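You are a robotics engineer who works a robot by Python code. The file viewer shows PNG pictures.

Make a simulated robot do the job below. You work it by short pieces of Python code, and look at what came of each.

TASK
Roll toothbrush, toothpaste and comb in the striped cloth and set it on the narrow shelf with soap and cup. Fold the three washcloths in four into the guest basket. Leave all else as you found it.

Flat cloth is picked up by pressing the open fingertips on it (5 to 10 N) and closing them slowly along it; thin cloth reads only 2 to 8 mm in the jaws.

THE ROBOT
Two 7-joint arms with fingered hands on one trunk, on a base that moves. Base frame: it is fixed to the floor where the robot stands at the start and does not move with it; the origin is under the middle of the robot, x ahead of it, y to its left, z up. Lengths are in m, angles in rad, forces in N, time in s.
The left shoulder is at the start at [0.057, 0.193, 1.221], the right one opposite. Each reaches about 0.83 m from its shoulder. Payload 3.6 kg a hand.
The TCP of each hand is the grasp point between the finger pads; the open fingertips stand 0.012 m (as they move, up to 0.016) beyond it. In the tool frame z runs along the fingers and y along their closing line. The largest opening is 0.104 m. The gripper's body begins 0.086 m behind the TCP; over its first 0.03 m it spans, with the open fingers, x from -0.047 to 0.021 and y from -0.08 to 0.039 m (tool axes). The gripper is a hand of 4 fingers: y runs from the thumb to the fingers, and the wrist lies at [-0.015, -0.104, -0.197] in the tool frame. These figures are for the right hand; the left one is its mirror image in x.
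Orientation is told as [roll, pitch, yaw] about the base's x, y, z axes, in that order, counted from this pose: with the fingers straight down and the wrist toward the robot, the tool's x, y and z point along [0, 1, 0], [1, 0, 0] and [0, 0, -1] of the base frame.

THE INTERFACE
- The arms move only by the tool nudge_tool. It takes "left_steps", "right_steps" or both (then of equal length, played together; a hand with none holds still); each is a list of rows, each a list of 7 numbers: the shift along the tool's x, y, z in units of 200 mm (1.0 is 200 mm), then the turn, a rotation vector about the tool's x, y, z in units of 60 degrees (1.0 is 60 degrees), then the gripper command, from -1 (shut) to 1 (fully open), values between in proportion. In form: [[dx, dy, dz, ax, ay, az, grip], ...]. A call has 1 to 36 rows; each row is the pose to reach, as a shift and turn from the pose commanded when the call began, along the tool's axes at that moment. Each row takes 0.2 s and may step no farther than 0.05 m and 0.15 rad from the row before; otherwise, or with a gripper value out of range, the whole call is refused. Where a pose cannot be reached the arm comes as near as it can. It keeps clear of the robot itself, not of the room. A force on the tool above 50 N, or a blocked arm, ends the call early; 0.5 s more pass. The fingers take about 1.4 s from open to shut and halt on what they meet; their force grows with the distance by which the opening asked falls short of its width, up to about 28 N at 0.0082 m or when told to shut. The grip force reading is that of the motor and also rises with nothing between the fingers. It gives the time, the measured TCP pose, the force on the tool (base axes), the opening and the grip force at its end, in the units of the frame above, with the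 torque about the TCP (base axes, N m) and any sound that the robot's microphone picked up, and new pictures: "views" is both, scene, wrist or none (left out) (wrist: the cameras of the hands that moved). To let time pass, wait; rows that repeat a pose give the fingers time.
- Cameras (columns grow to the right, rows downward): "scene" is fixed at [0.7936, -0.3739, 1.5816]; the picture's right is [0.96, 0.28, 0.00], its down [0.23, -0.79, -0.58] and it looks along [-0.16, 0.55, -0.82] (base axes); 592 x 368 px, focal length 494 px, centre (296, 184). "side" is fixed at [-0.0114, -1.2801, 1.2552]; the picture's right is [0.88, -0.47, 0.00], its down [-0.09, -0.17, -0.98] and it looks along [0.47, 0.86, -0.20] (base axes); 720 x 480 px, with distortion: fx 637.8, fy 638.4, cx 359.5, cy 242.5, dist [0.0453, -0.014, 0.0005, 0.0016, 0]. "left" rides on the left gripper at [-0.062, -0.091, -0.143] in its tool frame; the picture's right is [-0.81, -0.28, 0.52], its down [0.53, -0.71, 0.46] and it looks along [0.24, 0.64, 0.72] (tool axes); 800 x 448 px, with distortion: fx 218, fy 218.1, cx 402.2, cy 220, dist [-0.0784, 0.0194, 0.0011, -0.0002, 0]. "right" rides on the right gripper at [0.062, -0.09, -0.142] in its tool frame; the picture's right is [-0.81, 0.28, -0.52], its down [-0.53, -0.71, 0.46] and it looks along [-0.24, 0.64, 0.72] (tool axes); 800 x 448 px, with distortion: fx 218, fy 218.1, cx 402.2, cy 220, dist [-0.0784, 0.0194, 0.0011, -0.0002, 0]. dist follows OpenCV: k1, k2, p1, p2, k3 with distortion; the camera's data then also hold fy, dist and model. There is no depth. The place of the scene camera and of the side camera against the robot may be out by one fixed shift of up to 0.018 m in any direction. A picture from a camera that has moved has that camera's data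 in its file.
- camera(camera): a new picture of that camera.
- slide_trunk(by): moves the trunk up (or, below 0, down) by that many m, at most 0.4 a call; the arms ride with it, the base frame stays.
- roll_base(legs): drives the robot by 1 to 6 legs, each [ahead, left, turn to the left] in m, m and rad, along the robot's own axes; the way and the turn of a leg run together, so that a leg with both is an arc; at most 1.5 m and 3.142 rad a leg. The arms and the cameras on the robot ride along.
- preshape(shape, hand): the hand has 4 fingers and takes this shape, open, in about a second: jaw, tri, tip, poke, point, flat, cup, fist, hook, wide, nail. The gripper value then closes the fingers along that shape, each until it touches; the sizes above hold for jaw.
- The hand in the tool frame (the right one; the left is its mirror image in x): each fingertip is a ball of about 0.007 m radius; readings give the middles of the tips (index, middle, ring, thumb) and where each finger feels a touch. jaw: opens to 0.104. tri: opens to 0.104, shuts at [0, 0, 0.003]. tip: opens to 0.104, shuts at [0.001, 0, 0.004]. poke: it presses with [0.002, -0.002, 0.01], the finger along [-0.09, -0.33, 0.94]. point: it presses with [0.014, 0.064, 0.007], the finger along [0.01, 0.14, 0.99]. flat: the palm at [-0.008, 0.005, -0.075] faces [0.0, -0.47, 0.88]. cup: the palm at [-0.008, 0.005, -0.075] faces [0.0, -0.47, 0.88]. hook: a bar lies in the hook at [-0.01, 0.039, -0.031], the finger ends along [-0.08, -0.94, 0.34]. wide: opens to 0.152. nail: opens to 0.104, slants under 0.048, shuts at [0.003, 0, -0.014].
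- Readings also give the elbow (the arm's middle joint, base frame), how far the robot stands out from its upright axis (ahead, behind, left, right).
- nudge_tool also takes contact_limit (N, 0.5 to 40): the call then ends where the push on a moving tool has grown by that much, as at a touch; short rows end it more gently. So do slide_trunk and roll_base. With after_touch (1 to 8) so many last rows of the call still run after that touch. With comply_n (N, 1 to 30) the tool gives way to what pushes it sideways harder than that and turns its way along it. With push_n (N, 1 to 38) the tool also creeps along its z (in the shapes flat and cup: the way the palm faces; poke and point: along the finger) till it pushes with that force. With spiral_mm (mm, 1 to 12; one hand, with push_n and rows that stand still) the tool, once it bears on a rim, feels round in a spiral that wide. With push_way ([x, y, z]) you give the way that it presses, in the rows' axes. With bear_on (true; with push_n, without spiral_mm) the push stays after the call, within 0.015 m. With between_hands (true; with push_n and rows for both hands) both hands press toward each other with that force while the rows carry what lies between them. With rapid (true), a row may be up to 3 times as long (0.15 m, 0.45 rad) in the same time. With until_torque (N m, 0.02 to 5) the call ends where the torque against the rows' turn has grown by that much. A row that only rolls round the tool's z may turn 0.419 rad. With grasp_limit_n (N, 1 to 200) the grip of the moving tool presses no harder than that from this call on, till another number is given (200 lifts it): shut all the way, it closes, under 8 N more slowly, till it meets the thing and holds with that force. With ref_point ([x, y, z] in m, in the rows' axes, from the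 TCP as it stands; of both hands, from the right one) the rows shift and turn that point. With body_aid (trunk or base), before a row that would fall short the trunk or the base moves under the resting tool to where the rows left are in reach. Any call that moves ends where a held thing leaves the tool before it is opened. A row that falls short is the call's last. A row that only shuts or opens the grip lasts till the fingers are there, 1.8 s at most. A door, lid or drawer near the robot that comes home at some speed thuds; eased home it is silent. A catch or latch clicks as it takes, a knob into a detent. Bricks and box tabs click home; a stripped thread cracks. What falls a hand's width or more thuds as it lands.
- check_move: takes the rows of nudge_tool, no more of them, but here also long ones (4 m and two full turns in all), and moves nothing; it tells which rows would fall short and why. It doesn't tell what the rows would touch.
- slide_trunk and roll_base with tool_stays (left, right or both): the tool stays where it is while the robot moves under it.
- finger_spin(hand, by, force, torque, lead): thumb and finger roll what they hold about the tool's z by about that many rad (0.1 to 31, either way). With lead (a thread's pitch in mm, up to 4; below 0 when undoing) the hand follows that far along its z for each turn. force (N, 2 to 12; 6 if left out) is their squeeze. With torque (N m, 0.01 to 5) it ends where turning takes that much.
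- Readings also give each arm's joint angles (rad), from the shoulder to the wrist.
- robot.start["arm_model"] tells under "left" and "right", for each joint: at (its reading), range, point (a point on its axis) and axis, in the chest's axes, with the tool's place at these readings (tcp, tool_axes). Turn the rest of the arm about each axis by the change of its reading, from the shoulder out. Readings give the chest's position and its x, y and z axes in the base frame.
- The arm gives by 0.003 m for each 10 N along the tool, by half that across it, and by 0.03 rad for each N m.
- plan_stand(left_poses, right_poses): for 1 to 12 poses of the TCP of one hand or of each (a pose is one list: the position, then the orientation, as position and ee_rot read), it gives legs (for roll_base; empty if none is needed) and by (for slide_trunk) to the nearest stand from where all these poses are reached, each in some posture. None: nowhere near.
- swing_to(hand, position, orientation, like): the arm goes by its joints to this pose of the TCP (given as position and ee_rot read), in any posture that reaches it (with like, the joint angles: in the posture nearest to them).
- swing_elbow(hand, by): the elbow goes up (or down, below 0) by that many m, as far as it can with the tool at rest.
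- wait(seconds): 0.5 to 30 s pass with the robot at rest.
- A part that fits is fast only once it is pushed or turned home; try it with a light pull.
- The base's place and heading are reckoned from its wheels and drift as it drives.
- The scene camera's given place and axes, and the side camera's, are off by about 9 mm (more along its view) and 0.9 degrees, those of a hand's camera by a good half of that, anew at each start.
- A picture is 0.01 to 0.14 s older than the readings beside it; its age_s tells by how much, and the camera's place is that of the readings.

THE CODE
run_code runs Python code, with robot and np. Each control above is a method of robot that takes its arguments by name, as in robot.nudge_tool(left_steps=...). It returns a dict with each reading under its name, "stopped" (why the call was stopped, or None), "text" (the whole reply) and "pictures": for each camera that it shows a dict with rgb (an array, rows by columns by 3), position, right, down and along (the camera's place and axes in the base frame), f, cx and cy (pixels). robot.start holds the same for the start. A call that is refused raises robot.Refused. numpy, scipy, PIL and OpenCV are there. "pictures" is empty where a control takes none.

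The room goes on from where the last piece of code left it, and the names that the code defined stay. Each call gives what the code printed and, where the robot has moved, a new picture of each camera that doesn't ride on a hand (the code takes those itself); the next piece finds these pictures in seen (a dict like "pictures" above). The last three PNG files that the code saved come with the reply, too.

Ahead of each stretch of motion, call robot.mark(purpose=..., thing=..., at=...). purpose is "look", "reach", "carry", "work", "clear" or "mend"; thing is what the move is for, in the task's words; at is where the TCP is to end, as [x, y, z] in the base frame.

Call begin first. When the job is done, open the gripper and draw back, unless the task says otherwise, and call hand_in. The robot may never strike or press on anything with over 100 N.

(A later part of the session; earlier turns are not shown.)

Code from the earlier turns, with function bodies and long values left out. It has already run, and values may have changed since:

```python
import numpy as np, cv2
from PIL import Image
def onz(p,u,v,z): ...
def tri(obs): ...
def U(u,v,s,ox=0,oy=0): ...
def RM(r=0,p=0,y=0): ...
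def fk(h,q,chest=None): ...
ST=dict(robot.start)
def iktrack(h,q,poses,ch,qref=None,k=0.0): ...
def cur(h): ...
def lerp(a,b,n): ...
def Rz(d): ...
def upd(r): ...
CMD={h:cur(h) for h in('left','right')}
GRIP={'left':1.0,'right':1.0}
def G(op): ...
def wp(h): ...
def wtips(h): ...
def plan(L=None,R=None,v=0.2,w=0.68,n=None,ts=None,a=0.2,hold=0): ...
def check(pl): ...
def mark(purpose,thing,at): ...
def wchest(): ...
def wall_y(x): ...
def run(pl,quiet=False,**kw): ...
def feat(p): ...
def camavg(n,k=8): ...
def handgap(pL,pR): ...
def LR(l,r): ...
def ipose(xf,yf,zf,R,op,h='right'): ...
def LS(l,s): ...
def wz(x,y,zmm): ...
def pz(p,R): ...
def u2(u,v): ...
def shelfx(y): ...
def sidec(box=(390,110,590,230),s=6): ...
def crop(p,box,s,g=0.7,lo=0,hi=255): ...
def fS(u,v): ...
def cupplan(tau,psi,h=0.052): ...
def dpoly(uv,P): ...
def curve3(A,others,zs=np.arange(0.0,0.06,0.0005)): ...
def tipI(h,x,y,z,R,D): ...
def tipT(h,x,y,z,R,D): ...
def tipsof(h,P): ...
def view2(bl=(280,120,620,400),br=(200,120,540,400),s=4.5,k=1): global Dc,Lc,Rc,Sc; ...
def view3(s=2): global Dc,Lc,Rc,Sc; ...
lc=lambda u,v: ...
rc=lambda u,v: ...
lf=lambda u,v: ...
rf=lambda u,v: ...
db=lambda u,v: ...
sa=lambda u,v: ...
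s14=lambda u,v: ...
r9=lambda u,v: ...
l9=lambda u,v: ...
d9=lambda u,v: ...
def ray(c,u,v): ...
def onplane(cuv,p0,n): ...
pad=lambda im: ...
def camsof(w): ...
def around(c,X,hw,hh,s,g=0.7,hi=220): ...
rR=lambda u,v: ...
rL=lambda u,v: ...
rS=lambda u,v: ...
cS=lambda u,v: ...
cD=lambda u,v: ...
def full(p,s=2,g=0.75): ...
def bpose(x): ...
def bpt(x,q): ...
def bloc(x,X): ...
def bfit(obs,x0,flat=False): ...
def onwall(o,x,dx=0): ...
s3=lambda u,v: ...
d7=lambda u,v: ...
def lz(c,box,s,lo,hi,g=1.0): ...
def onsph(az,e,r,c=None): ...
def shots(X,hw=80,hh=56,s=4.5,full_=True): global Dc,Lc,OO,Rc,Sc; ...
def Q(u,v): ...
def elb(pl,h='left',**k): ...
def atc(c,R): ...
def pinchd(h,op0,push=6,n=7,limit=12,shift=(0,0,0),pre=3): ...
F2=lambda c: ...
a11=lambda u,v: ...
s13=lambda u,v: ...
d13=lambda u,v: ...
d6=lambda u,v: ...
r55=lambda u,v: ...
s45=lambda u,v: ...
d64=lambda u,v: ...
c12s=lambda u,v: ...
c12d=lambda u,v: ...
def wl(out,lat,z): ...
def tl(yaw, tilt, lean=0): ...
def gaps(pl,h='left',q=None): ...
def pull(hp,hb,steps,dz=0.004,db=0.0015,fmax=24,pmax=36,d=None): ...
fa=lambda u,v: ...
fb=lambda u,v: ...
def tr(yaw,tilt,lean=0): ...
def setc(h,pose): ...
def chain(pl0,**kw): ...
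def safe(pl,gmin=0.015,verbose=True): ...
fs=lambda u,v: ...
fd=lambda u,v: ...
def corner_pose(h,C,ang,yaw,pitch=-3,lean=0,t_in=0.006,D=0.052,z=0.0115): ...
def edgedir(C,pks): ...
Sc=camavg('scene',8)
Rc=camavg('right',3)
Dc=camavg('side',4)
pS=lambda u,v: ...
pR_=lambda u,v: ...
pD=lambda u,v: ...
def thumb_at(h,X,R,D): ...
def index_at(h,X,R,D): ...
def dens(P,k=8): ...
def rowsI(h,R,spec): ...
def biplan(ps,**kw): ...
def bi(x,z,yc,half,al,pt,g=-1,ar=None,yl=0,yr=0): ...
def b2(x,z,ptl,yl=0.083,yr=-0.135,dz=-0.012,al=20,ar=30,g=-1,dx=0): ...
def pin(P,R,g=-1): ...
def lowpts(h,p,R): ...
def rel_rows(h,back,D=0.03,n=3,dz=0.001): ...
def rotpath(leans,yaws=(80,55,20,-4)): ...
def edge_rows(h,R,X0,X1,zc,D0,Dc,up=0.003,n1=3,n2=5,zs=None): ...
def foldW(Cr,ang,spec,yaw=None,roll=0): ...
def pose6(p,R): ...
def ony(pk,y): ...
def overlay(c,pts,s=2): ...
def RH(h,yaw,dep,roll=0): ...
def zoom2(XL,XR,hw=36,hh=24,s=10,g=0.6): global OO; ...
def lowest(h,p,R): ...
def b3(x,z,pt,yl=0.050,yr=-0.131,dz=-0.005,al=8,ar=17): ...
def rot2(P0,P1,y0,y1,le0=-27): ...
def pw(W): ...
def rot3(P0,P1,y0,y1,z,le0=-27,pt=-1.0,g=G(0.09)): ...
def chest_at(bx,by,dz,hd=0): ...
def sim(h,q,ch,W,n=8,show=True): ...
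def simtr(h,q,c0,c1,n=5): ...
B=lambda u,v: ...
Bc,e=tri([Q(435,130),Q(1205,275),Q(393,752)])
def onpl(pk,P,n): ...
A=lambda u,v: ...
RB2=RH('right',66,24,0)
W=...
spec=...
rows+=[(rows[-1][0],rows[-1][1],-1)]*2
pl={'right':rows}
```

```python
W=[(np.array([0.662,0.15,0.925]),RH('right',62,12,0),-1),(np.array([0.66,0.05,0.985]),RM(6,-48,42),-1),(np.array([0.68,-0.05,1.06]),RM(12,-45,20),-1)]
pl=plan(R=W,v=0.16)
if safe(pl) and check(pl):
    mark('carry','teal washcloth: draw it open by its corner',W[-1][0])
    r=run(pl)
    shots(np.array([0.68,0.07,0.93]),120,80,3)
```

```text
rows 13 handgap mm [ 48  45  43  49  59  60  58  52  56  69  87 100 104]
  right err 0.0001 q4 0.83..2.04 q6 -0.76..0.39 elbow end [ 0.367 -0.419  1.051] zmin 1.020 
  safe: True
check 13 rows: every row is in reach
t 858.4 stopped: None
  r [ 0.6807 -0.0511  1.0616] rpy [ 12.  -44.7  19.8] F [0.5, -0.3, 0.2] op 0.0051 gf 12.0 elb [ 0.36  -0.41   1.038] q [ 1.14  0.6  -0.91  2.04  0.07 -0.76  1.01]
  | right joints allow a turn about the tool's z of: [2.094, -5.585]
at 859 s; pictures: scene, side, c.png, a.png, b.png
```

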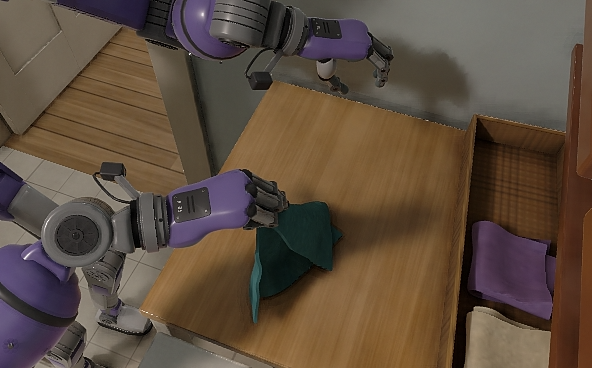

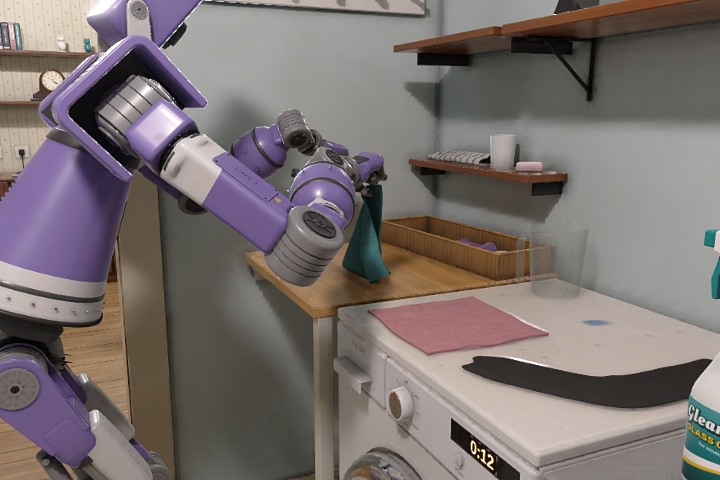

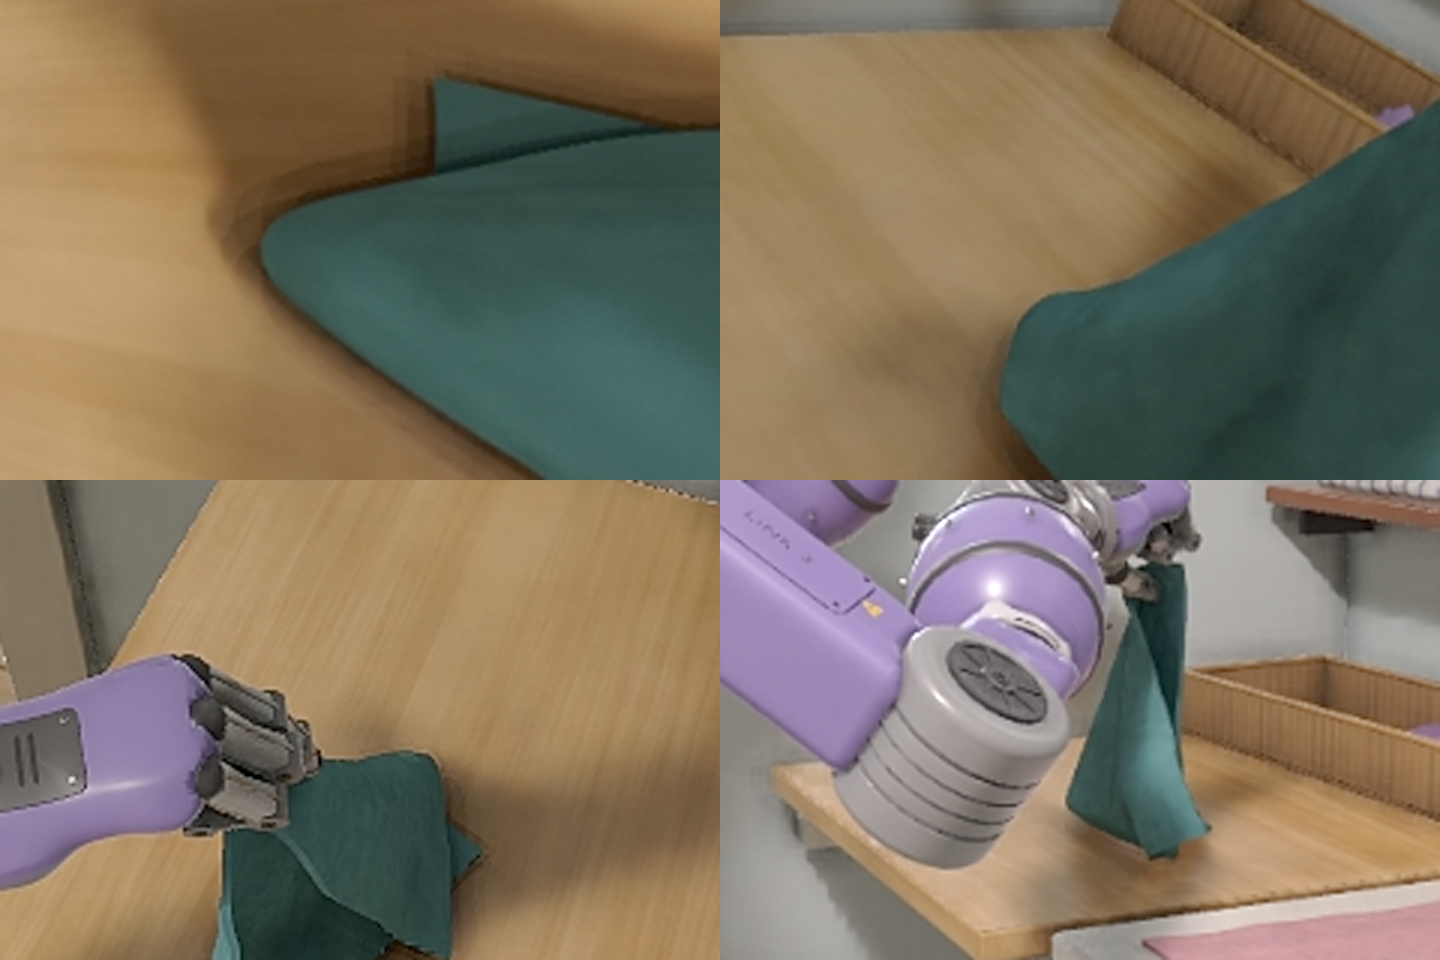

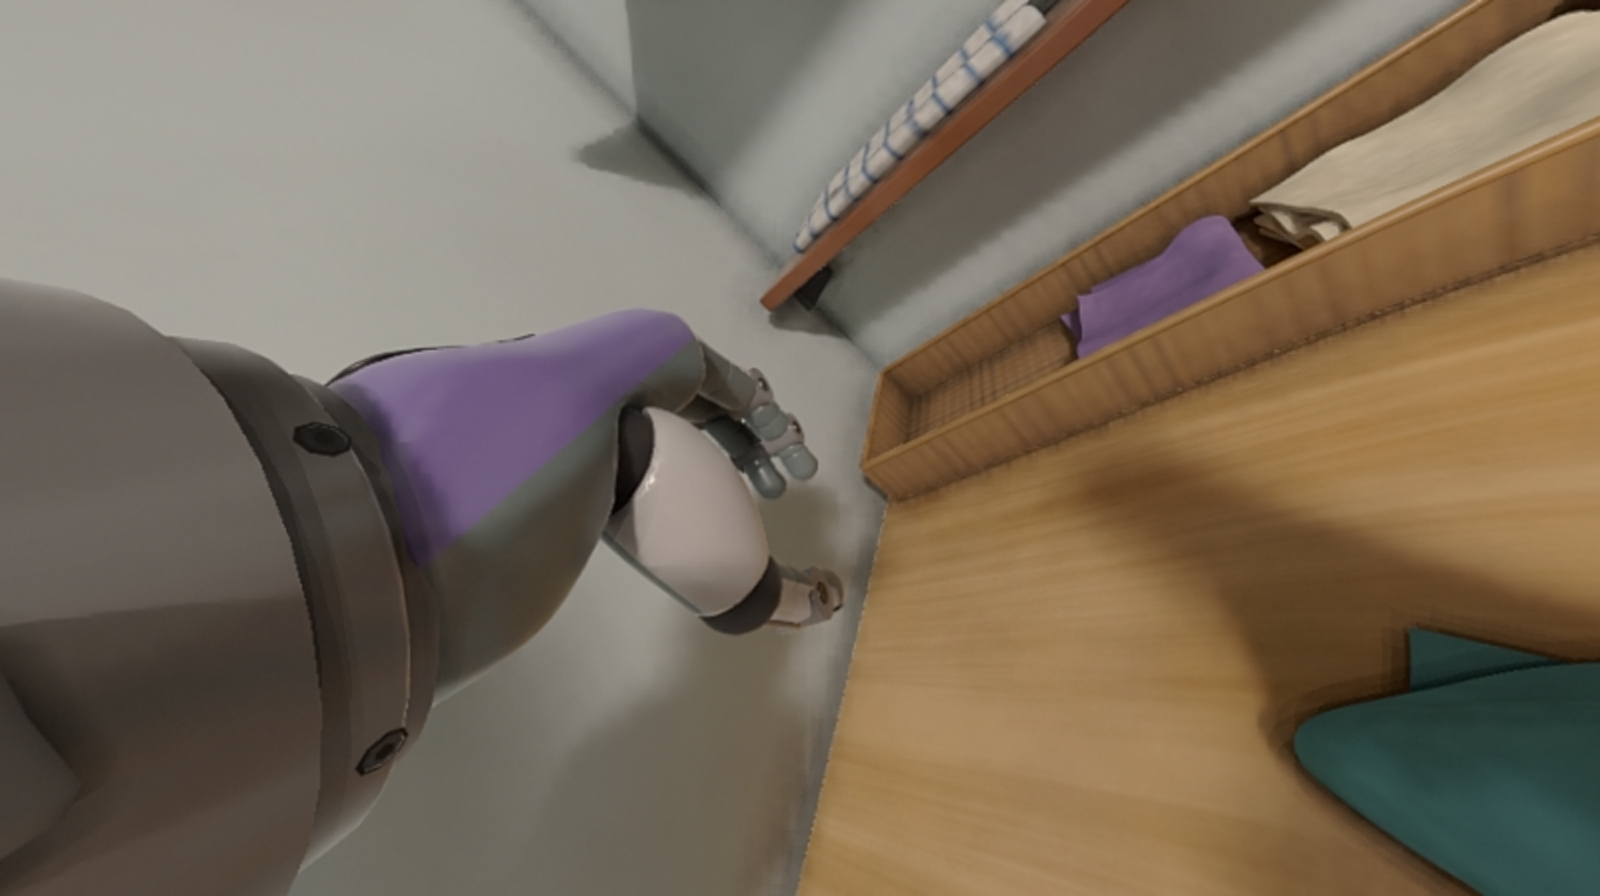

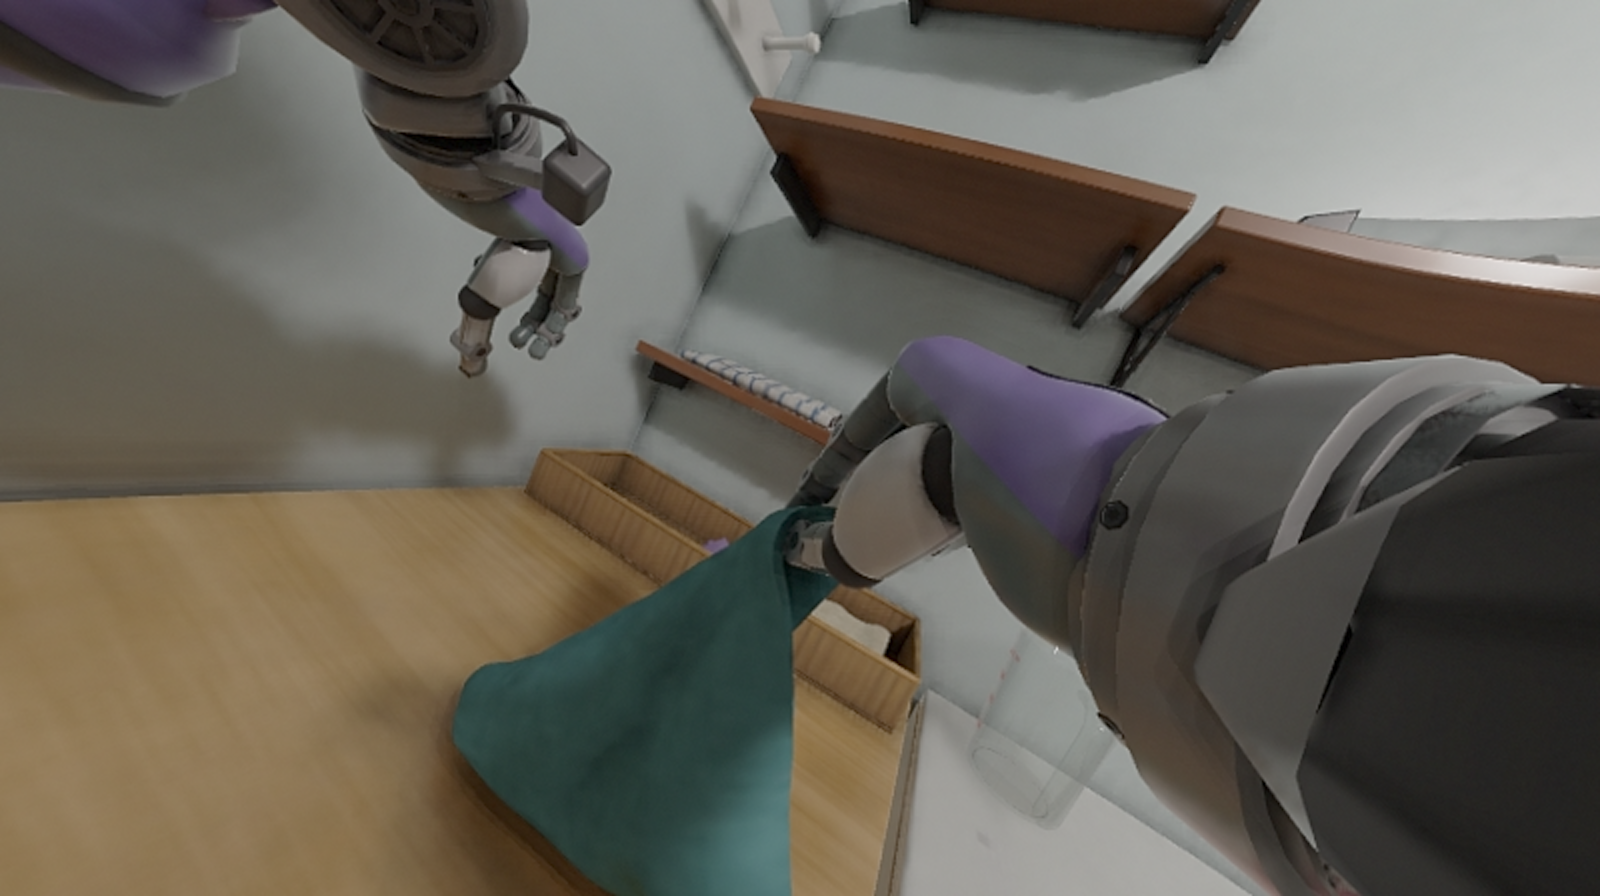

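```python
print('A',tri([Q(1165,855),(Sc,255,323)]),'D',tri([Q(1210,828),(Sc,332,270)]),'C',onz(*Q(437,78),0.853).round(3))
for yw,ro,pt,P in [(25,-50,-12,(0.74,0.0,1.185)),(10,-45,-15,(0.74,-0.03,1.185)),(35,-55,-10,(0.76,0.0,1.185)),(0,-40,-15,(0.74,-0.06,1.185))]:
    RR_=Rz(yw)@RM(ro,pt,0)
    for PL,RL_ in [((0.69,0.19,0.975),Rz(35)@RM(-30,-22,0))]:
        pl=plan(R=[(np.array([0.70,-0.05,1.15]),RM(-10,-35,20),-1),(np.array(P),RR_,-1)],L=[(np.array([0.715,0.205,1.0]),Rz(28)@RM(-8,-23,0),G(0.05)),(np.array(PL),RL_,G(0.05))],v=0.16)
        print(yw,ro,pt); safe(pl); check(pl)
```

```text
A (array([ 0.65741674, -0.12649305,  0.86764341]), [11.2, 11.2]) D (array([ 0.75280304, -0.01120119,  0.85305837]), [0.7, 0.7]) C [0.756 0.056 0.853]
25 -50 -12
rows 13 handgap mm [106 109 113 104  99  97  94  92  89  82  76  72  71]
  left err 0.0002 q4 1.82..2.03 q6 -1.59..-1.10 elbow end [0.253 0.293 0.97 ] zmin 0.970 wall gap elbow 0.040 wrist 0.132
  right err 0.0002 q4 1.25..2.07 q6 -1.73..-0.80 elbow end [ 0.47  -0.192  1.225] zmin 1.038 
  safe: True
check 13 rows: every row is in reach
10 -45 -15
rows 12 handgap mm [106 110 113 104  98  94  92  92  88  85  84  84]
  left err 0.0000 q4 1.82..2.03 q6 -1.59..-1.10 elbow end [0.253 0.293 0.97 ] zmin 0.970 wall gap elbow 0.040 wrist 0.132
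  right err 0.0000 q4 1.15..2.07 q6 -1.84..-0.80 elbow end [ 0.468 -0.183  1.226] zmin 1.039 
  safe: True
check 12 rows: every row is in reach
35 -55 -10
rows 14 handgap mm [106 108 111 102  98  98  98  98  97  90  82  75  72  71]
  left err 0.0002 q4 1.82..2.03 q6 -1.59..-1.10 elbow end [0.253 0.293 0.97 ] zmin 0.970 wall gap elbow 0.040 wrist 0.132
  right err 0.0002 q4 1.29..2.07 q6 -1.60..-0.80 elbow end [ 0.473 -0.211  1.223] zmin 1.038 
  safe: True
check 14 rows: every row is in reach
0 -40 -15
rows 13 handgap mm [106 108 112 106  99  95  93  95  97  98 101 105 107]
  left err 0.0002 q4 1.82..2.03 q6 -1.59..-1.10 elbow end [0.253 0.293 0.97 ] zmin 0.970 wall gap elbow 0.040 wrist 0.132
  right err 0.0002 q4 1.11..2.07 q6 -1.91..-0.80 elbow end [ 0.47  -0.19   1.227] zmin 1.039 
  safe: True
check 13 rows: every row is in reach
at 859 s; pictures: scene, side
```

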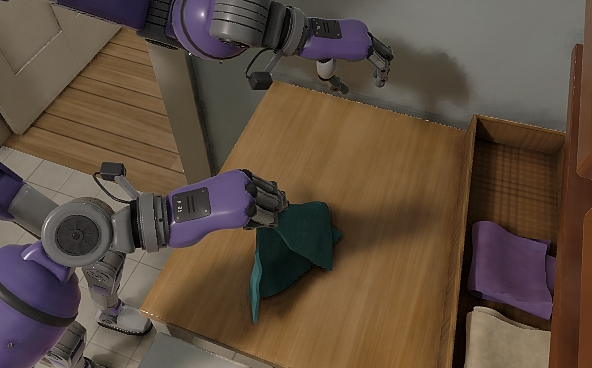

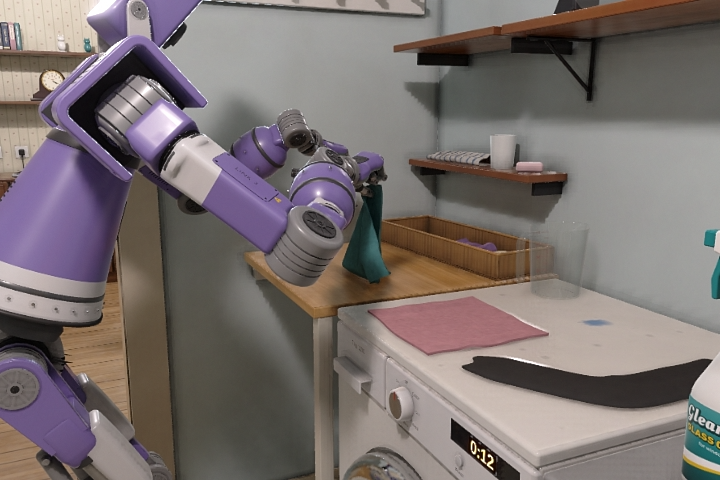

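```python
RR_=Rz(10)@RM(-45,-15,0)
pl=plan(R=[(np.array([0.70,-0.05,1.15]),RM(-10,-35,17),-1),(np.array((0.74,-0.03,1.185)),RR_,-1)],L=[(np.array([0.715,0.205,1.0]),Rz(28)@RM(-8,-23,0),G(0.05)),(np.array((0.69,0.19,0.975)),Rz(33)@RM(-26,-22,0),G(0.05))],v=0.14,w=0.55)
if safe(pl) and check(pl):
    r=run(pl)
    r=upd(robot.preshape(shape='tip',hand='left')); GRIP['left']=1.0; CMD['left']=cur('left')
    shots(np.array([0.72,0.0,1.0]),120,80,3)
```

```text
rows 15 handgap mm [106 107 110 107  97  91  87  83  82  83  84  82  81  81  82]
  left err 0.0001 q4 1.82..2.03 q6 -1.59..-1.16 elbow end [0.261 0.295 0.974] zmin 0.974 wall gap elbow 0.039 wrist 0.136
  right err 0.0001 q4 1.15..2.07 q6 -1.85..-0.79 elbow end [ 0.468 -0.182  1.222] zmin 1.037 
  safe: True
check 15 rows: every row is in reach
t 862.3 stopped: None
  l [0.6895 0.1899 0.9758] rpy [-26.1 -22.1  32.9] F [-0.2, 1.6, 0.4] op 0.0495 gf 0.1 elb [0.26  0.297 0.977] q [ 0.67  0.58 -0.24  2.03  0.05 -1.15  1.11]
  r [ 0.7385 -0.0311  1.1821] rpy [-44.9 -15.2  10. ] F [0.7, 0.1, 0.0] op 0.005 gf 11.9 elb [ 0.468 -0.188  1.237] q [ 2.   -0.11 -1.34  1.16  0.29 -1.83  0.6 ]
  | left joints allow a turn about the tool's z of: [1.047, -2.094]
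  | right joints allow a turn about the tool's z of: [0.698, -1.396]
at 864 s; pictures: scene, side, c.png, a.png, b.png
```

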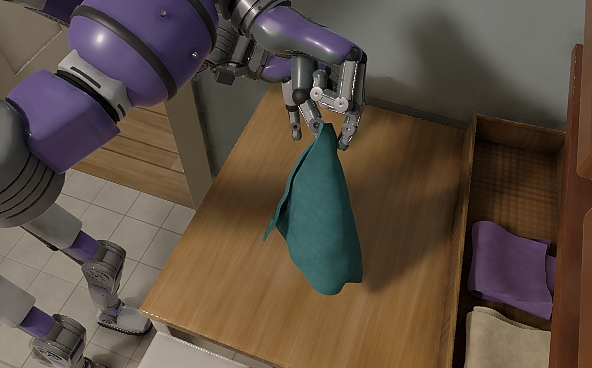

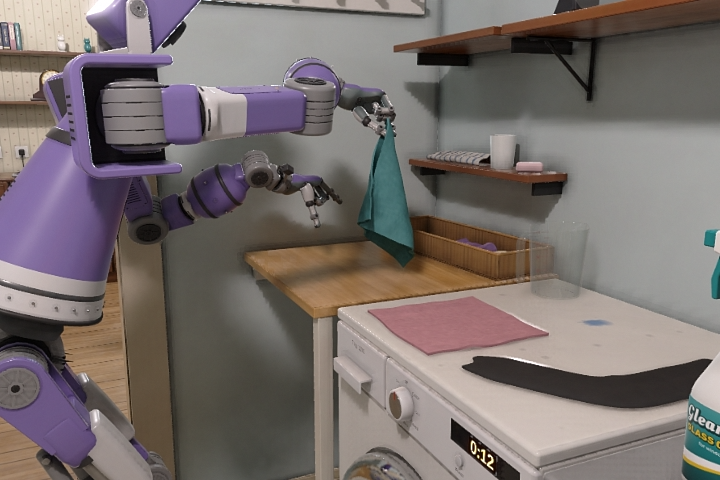

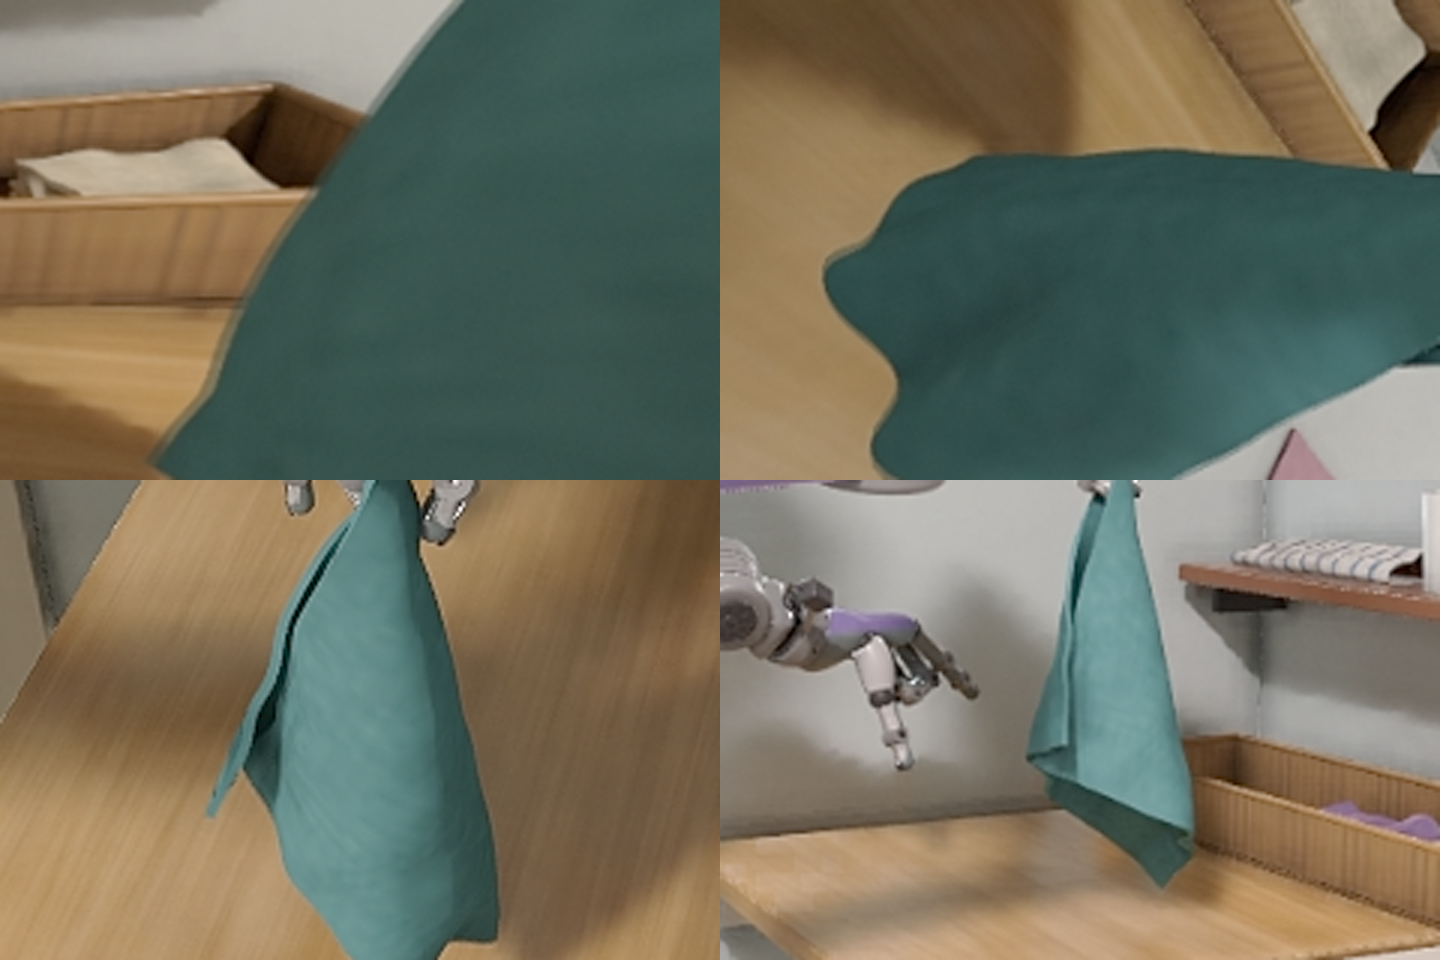

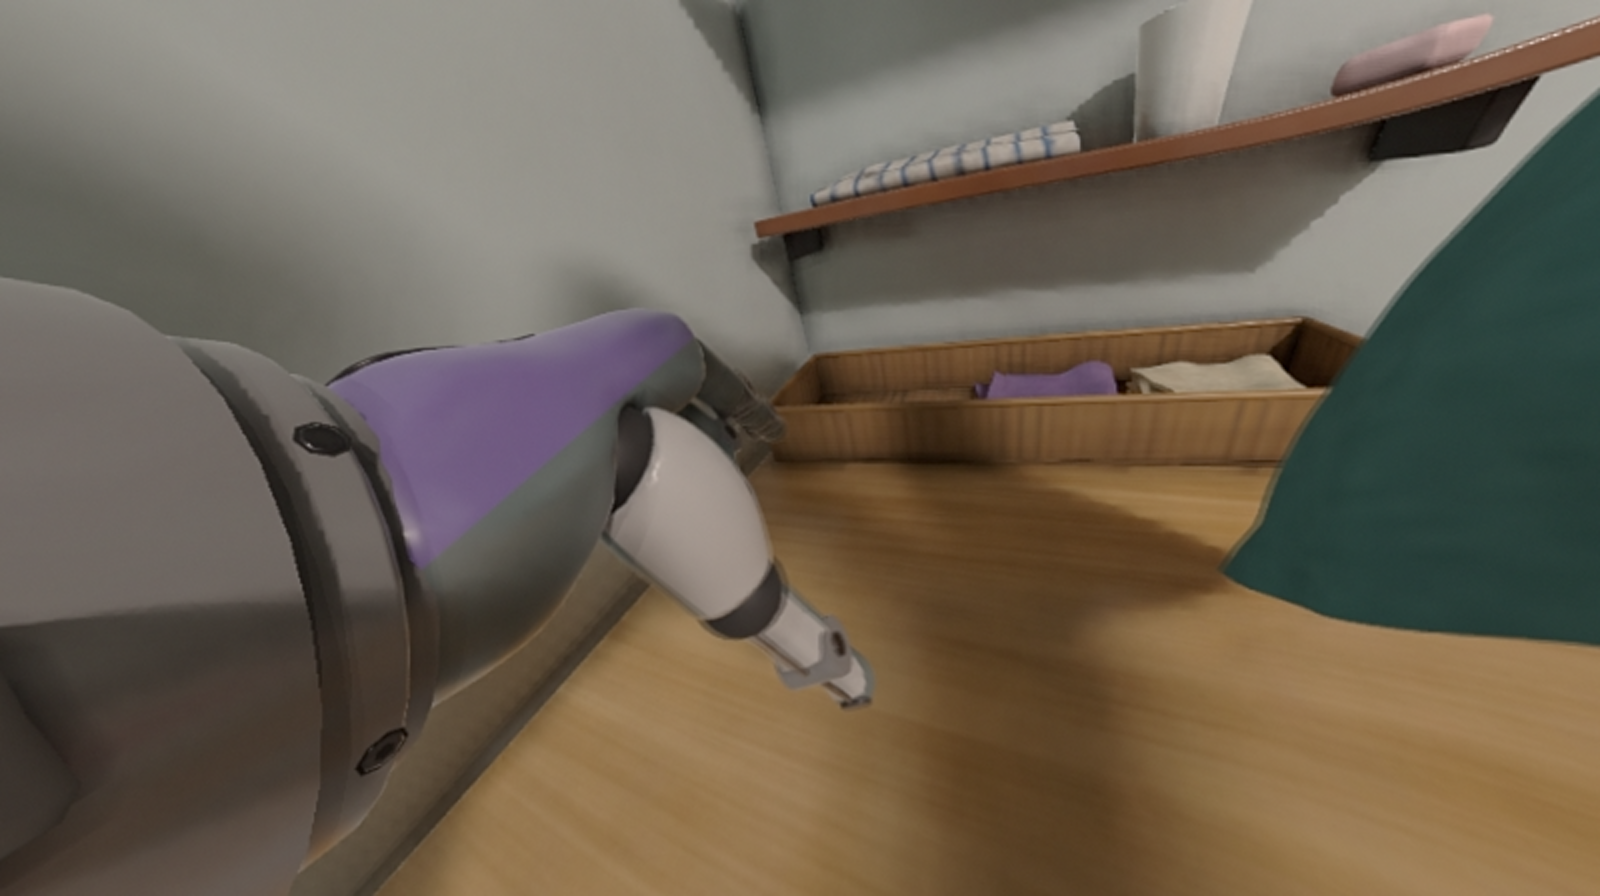

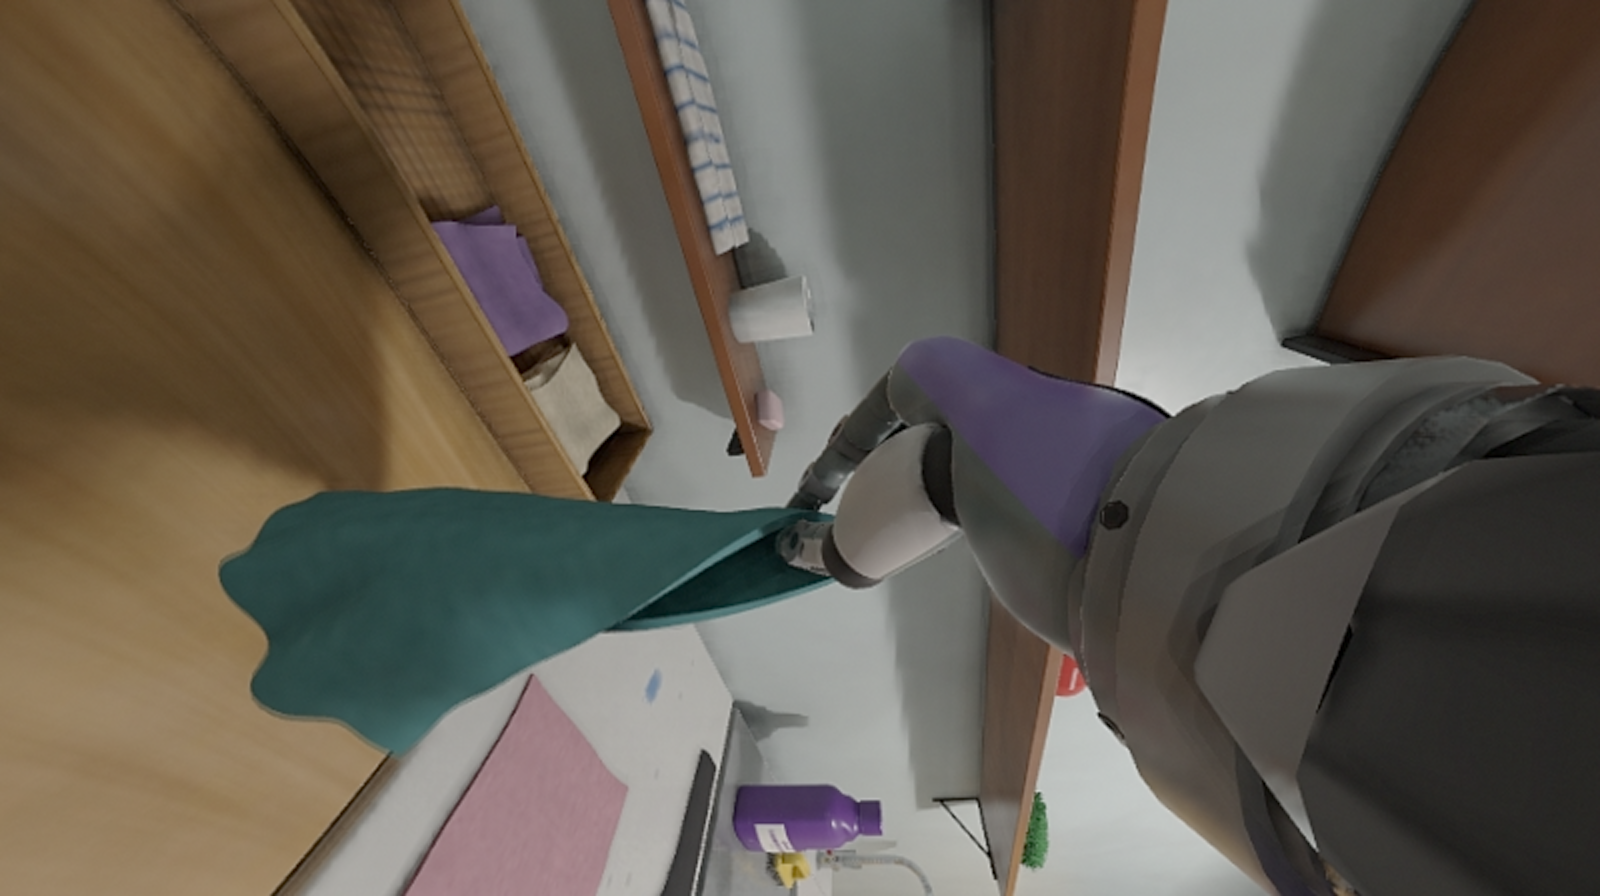

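```python
Lc=camavg('left',2); Rc=camavg('right',2); Sc=camavg('scene',3); Dc=camavg('side',3)
Image.fromarray(np.hstack([lz(Sc,(250,110,370,300),5,10,170,0.8),lz(Dc,(345,110,425,275),5.7576,10,170,0.8)[:950]])).save('a.png')
Image.fromarray(lz(Rc,(90,220,430,400),4,10,130,0.7)).save('b.png')
print(Lc['position'],Rc['position'])
print([ (np.round(j['range'],2)) for j in robot.start['arm_model']['left']['joints']] if 'joints' in robot.start['arm_model']['left'] else robot.start['arm_model']['left'].keys())
```

```text
[0.56879975 0.11813115 1.08062292] [0.60648459 0.10143856 1.2162357 ]
dict_keys(['at', 'range', 'point', 'axis', 'slides', 'tcp', 'tool_axes'])
at 865 s; pictures: a.png, b.png
```

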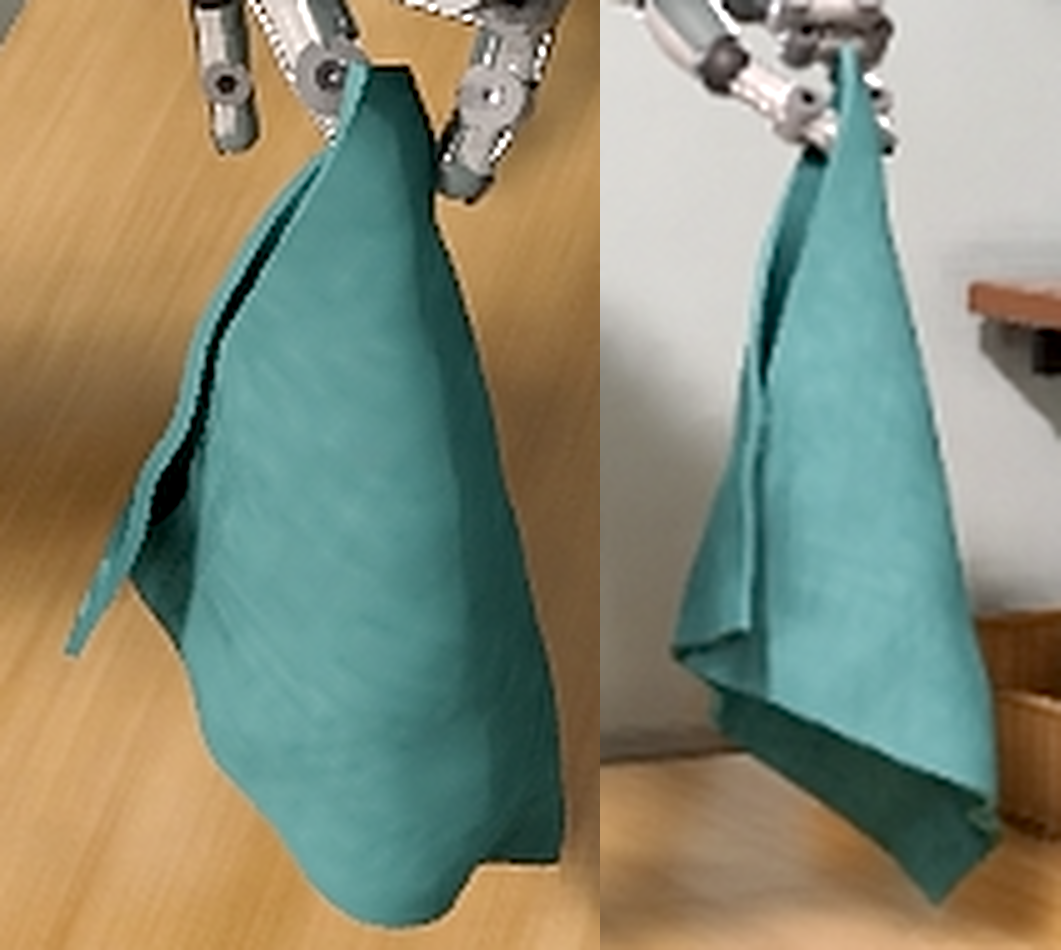

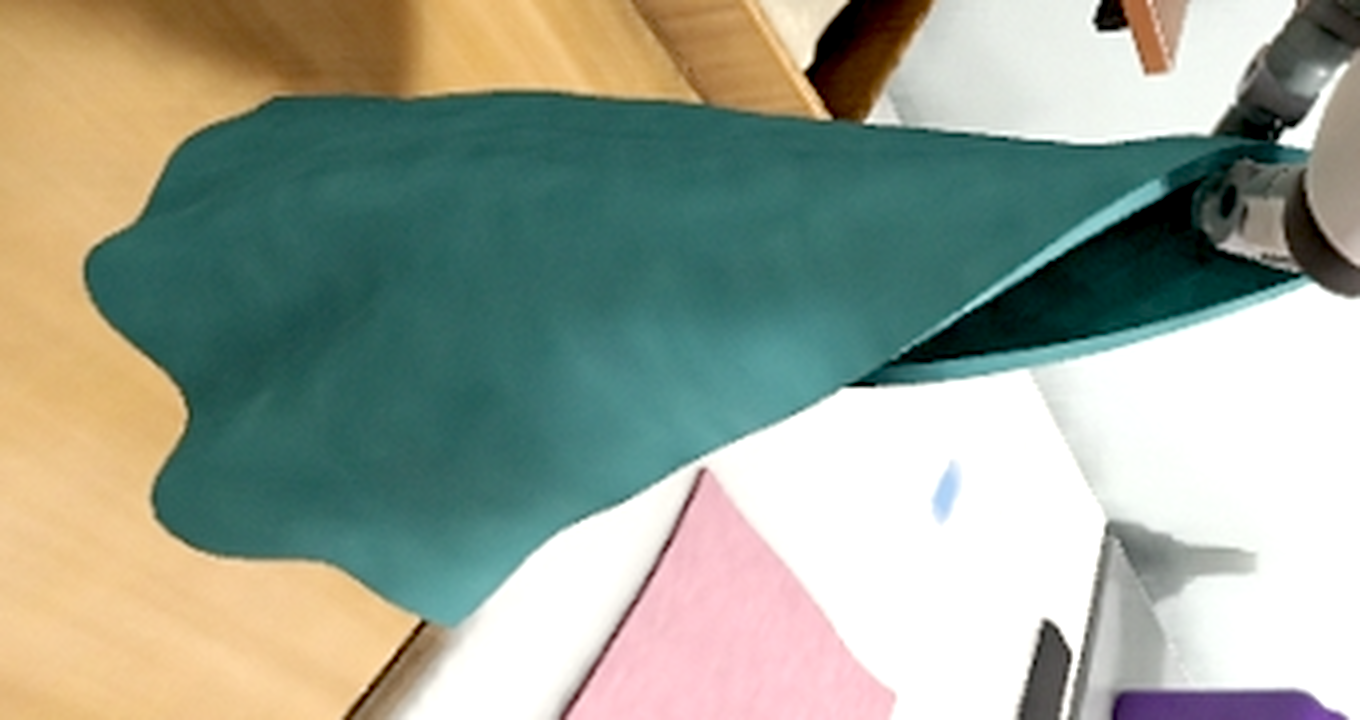

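```python
S_=lambda u,v:(Sc,)+U(u,v,5,250,110); D_=lambda u,v:(Dc,)+U(u-600,v,5.7576,345,110); R_=lambda u,v:(Rc,)+U(u,v,4,90,220)
Ac,e=tri([S_(72,657),D_(750,632),R_(455,625)]); print('A',Ac.round(4),e)
print('hem up',tri([S_(150,470),D_(755,490),R_(550,535)]))
print('bottom hem',tri([S_(130,520),D_(700,640),R_(330,563)]),tri([D_(675,655),R_(165,520)]))
print('C',tri([D_(935,905),S_(560,858),R_(275,98)]))
print(np.round(robot.start['arm_model']['left']['range'],2).tolist()); print(np.round(robot.start['arm_model']['right']['range'],2).tolist())
ch=wchest(); qR=np.array(ST['right_joint angles']); qL=np.array(ST['left_joint angles']); P0=wp('right')[0]
def ik1(h,q,W,n=10):
    a=fk(h,q,ch)[:2]; errs=[]; out=[]
    for b in W:
        b=(np.array(b[0],float),b[1]); o=iktrack(h,q,lerp(a,b,n),ch); q=o[-1][0]; a=b; out+=o
    E=np.array([x[2][3] for x in out])
    return q,max(x[1] for x in out),out[-1][2][3],(wall_y(E[:,0])-E[:,1]-0.07).min()
for P in [(0.74,-0.03),(0.74,0.03),(0.78,0.03),(0.70,0.03),(0.74,0.08)]:
    for yw,ro,pt in [(10,-45,-15),(0,-30,-25),(-15,-20,-25),(-30,-5,-30),(-15,-30,-35)]:
        q,err,E,_=ik1('right',qR,[(np.r_[P,1.18],Rz(yw)@RM(ro,pt,0))]); print('R',P,yw,ro,pt,q.round(2),'%.3f'%err)
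```

```text
A [ 0.6656 -0.0688  0.9989] [2.0, 2.0, 1.4]
hem up (array([ 0.67711797, -0.03942563,  1.04738564]), [4.7, 6.7, 6.6])
bottom hem (array([ 0.66543979, -0.03039692,  0.9964082 ]), [8.9, 8.3, 7.5]) (array([ 0.66361406, -0.01688257,  0.9808046 ]), [1.6, 1.6])
C (array([ 0.7958818 , -0.00845849,  0.85532911]), [8.6, 11.1, 5.3])
[[-1.15, 2.97], [-0.4, 2.57], [-2.57, 2.57], [0.03, 2.51], [-2.86, 2.86], [-2.01, 2.01], [-3.0, 3.0]]
[[-1.15, 2.97], [-0.4, 2.57], [-2.57, 2.57], [0.03, 2.51], [-2.86, 2.86], [-2.01, 2.01], [-3.0, 3.0]]
R (0.74, -0.03) 10 -45 -15 [ 1.99 -0.12 -1.34  1.15  0.29 -1.82  0.6 ] 0.000
R (0.74, -0.03) 0 -30 -25 [ 1.94 -0.06 -1.27  1.28  0.21 -1.85  0.87] 0.000
R (0.74, -0.03) -15 -20 -25 [ 1.94 -0.13 -1.22  1.14  0.19 -1.91  1.03] 0.000
R (0.74, -0.03) -30 -5 -30 [ 1.89 -0.13 -1.19  1.19  0.08 -1.96  1.28] 0.000
R (0.74, -0.03) -15 -30 -35 [ 1.95 -0.21 -1.37  1.04  0.06 -1.95  1.05] 0.000
R (0.74, 0.03) 10 -45 -15 [ 2.03 -0.35 -1.35  0.82  0.28 -1.72  0.6 ] 0.000
R (0.74, 0.03) 0 -30 -25 [ 1.98 -0.27 -1.29  1.    0.2  -1.78  0.88] 0.000
R (0.74, 0.03) -15 -20 -25 [ 2.   -0.36 -1.23  0.81  0.19 -1.81  1.04] 0.000
R (0.74, 0.03) -30 -5 -30 [ 1.95 -0.34 -1.2   0.88  0.08 -1.87  1.31] 0.000
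R (0.74, 0.03) -15 -30 -35 [ 2.1  -0.4  -1.63  0.7   0.4  -1.86  1.2 ] 0.041
R (0.78, 0.03) 10 -45 -15 [ 2.17 -0.4  -1.69  0.53  0.68 -1.51  0.66] 0.038
R (0.78, 0.03) 0 -30 -25 [ 2.02 -0.37 -1.29  0.68  0.21 -1.57  0.84] 0.000
R (0.78, 0.03) -15 -20 -25 [ 2.19 -0.4  -1.69  0.51  0.73 -1.56  1.16] 0.033
R (0.78, 0.03) -30 -5 -30 [ 2.1  -0.4  -1.49  0.55  0.44 -1.64  1.4 ] 0.018
R (0.78, 0.03) -15 -30 -35 [ 2.11 -0.4  -1.74  0.54  0.51 -1.74  1.2 ] 0.084
R (0.7, 0.03) 10 -45 -15 [ 2.01 -0.29 -1.35  1.08  0.29 -1.9   0.65] 0.000
R (0.7, 0.03) 0 -30 -25 [ 1.95 -0.22 -1.29  1.21  0.2  -1.94  0.92] 0.000
R (0.7, 0.03) -15 -20 -25 [ 1.96 -0.29 -1.23  1.07  0.18 -1.99  1.08] 0.000
R (0.7, 0.03) -30 -5 -30 [ 2.06 -0.25 -1.43  1.12  0.4  -2.01  1.51] 0.000
R (0.7, 0.03) -15 -30 -35 [ 2.02 -0.38 -1.48  0.92  0.21 -2.01  1.15] 0.000
R (0.74, 0.08) 10 -45 -15 [ 2.19 -0.4  -1.69  0.62  0.72 -1.7   0.8 ] 0.103
R (0.74, 0.08) 0 -30 -25 [ 2.05 -0.4  -1.36  0.75  0.3  -1.71  0.96] 0.040
R (0.74, 0.08) -15 -20 -25 [ 2.12 -0.4  -1.46  0.61  0.5  -1.8   1.23] 0.094
R (0.74, 0.08) -30 -5 -30 [ 2.11 -0.4  -1.47  0.65  0.46 -1.85  1.51] 0.086
R (0.74, 0.08) -15 -30 -35 [ 2.11 -0.4  -1.63  0.64  0.45 -1.97  1.29] 0.139
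at 865 s; pictures: none, as the robot has not moved
```

```python
for dy in (0.0,0.05):
  for yw in (45,60,70):
    for dep,ro in [(15,-55),(30,-55),(30,-75)]:
        RL_=RH('left',yw,dep,ro); p,R,g=thumb_at('left',np.array([0.672,-0.045+dy,1.012]),RL_,0.05)
        pre=p-0.06*(RL_@np.array([0,np.sin(np.radians(27.8)),np.cos(np.radians(27.8))]))
        q,err,E,gap=ik1('left',qL,[(np.array([0.62,0.08,0.99]),RH('left',40,25,-10)),(pre,RL_),(p,RL_)])
        Rr=(P0+[0,dy,0],wp('right')[1])
        print(dy,yw,dep,ro,q.round(2),'err %.3f'%err,'elb',E.round(2),'gap %.3f'%gap,'hg %.3f'%handgap((p,R),Rr),'y',R[:,1].round(2),'z',R[:,2].round(2))
```

```text
0.0 45 15 -55 [ 1.26 -0.17 -1.07  1.29 -0.77 -1.82  0.4 ] err 0.000 elb [0.4  0.06 1.04] gap 0.047 hg 0.076 y [ 0.92 -0.1   0.37] z [ 0.29  0.83 -0.49]
0.0 45 30 -55 [ 1.29 -0.17 -0.92  1.34 -0.57 -1.85  0.34] err 0.000 elb [0.41 0.06 1.05] gap 0.047 hg 0.057 y [ 0.98 -0.05  0.21] z [ 0.18  0.72 -0.67]
0.0 45 30 -75 [ 1.34 -0.17 -0.98  1.28 -0.44 -1.84  0.08] err 0.000 elb [0.42 0.05 1.06] gap 0.047 hg 0.078 y [ 0.97 -0.24 -0.03] z [ 0.18  0.82 -0.55]
0.0 60 15 -55 [ 1.42 -0.3  -1.11  0.9  -0.65 -1.96  0.6 ] err 0.012 elb [0.42 0.01 1.08] gap 0.047 hg 0.072 y [0.92 0.14 0.37] z [ 0.06  0.87 -0.49]
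0.0 60 30 -55 [ 1.38 -0.3  -0.85  1.02 -0.64 -1.93  0.5 ] err 0.007 elb [0.41 0.02 1.08] gap 0.047 hg 0.053 y [0.96 0.21 0.21] z [-0.01  0.74 -0.67]
0.0 60 30 -75 [ 1.47 -0.28 -1.    0.95 -0.39 -1.92  0.28] err 0.000 elb [0.43 0.02 1.1 ] gap 0.047 hg 0.073 y [ 1.    0.02 -0.03] z [-0.04  0.84 -0.55]
0.0 70 15 -55 [ 1.73 -0.4  -1.72  0.54  0.23 -2.01  0.96] err 0.046 elb [ 0.42 -0.02  1.14] gap 0.047 hg 0.069 y [0.88 0.3  0.37] z [-0.09  0.87 -0.49]
0.0 70 30 -55 [ 1.84 -0.28 -1.67  0.74  0.51 -1.98  1.05] err 0.017 elb [0.45 0.02 1.18] gap 0.047 hg 0.050 y [0.91 0.37 0.21] z [-0.14  0.72 -0.67]
0.0 70 30 -75 [ 1.79 -0.34 -1.58  0.61  0.41 -1.9   0.65] err 0.035 elb [0.44 0.   1.17] gap 0.047 hg 0.070 y [ 0.98  0.19 -0.03] z [-0.18  0.82 -0.55]
0.05 45 15 -55 [ 1.23 -0.02 -1.05  1.47 -0.74 -1.83  0.36] err 0.000 elb [0.4  0.1  1.02] gap 0.047 hg 0.076 y [ 0.92 -0.1   0.37] z [ 0.29  0.83 -0.49]
0.05 45 30 -55 [ 1.25 -0.03 -0.89  1.5  -0.53 -1.86  0.29] err 0.000 elb [0.41 0.1  1.03] gap 0.047 hg 0.057 y [ 0.98 -0.05  0.21] z [ 0.18  0.72 -0.67]
0.05 45 30 -75 [ 1.3  -0.03 -0.96  1.46 -0.41 -1.86  0.03] err 0.000 elb [0.42 0.1  1.04] gap 0.047 hg 0.078 y [ 0.97 -0.24 -0.03] z [ 0.18  0.82 -0.55]
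0.05 60 15 -55 [ 1.28 -0.19 -0.94  1.15 -0.87 -1.91  0.43] err 0.000 elb [0.41 0.05 1.04] gap 0.047 hg 0.072 y [0.92 0.14 0.37] z [ 0.06  0.87 -0.49]
0.05 60 30 -55 [ 1.27 -0.21 -0.74  1.23 -0.77 -1.9   0.35] err 0.000 elb [0.41 0.05 1.05] gap 0.047 hg 0.053 y [0.96 0.21 0.21] z [-0.01  0.74 -0.67]
0.05 60 30 -75 [ 1.32 -0.2  -0.8   1.17 -0.63 -1.9   0.09] err 0.000 elb [0.41 0.05 1.06] gap 0.047 hg 0.073 y [ 1.    0.02 -0.03] z [-0.04  0.84 -0.55]
0.05 70 15 -55 [ 1.37 -0.29 -0.89  0.87 -0.86 -1.97  0.55] err 0.010 elb [0.41 0.02 1.07] gap 0.047 hg 0.069 y [0.88 0.3  0.37] z [-0.09  0.87 -0.49]
0.05 70 30 -55 [ 1.34 -0.3  -0.65  1.02 -0.85 -1.94  0.45] err 0.006 elb [0.41 0.02 1.07] gap 0.047 hg 0.050 y [0.91 0.37 0.21] z [-0.14  0.72 -0.67]
0.05 70 30 -75 [ 1.4  -0.28 -0.76  0.94 -0.64 -1.94  0.22] err 0.000 elb [0.42 0.03 1.08] gap 0.047 hg 0.070 y [ 0.98  0.19 -0.03] z [-0.18  0.82 -0.55]
at 865 s; pictures: none, as the robot has not moved
```

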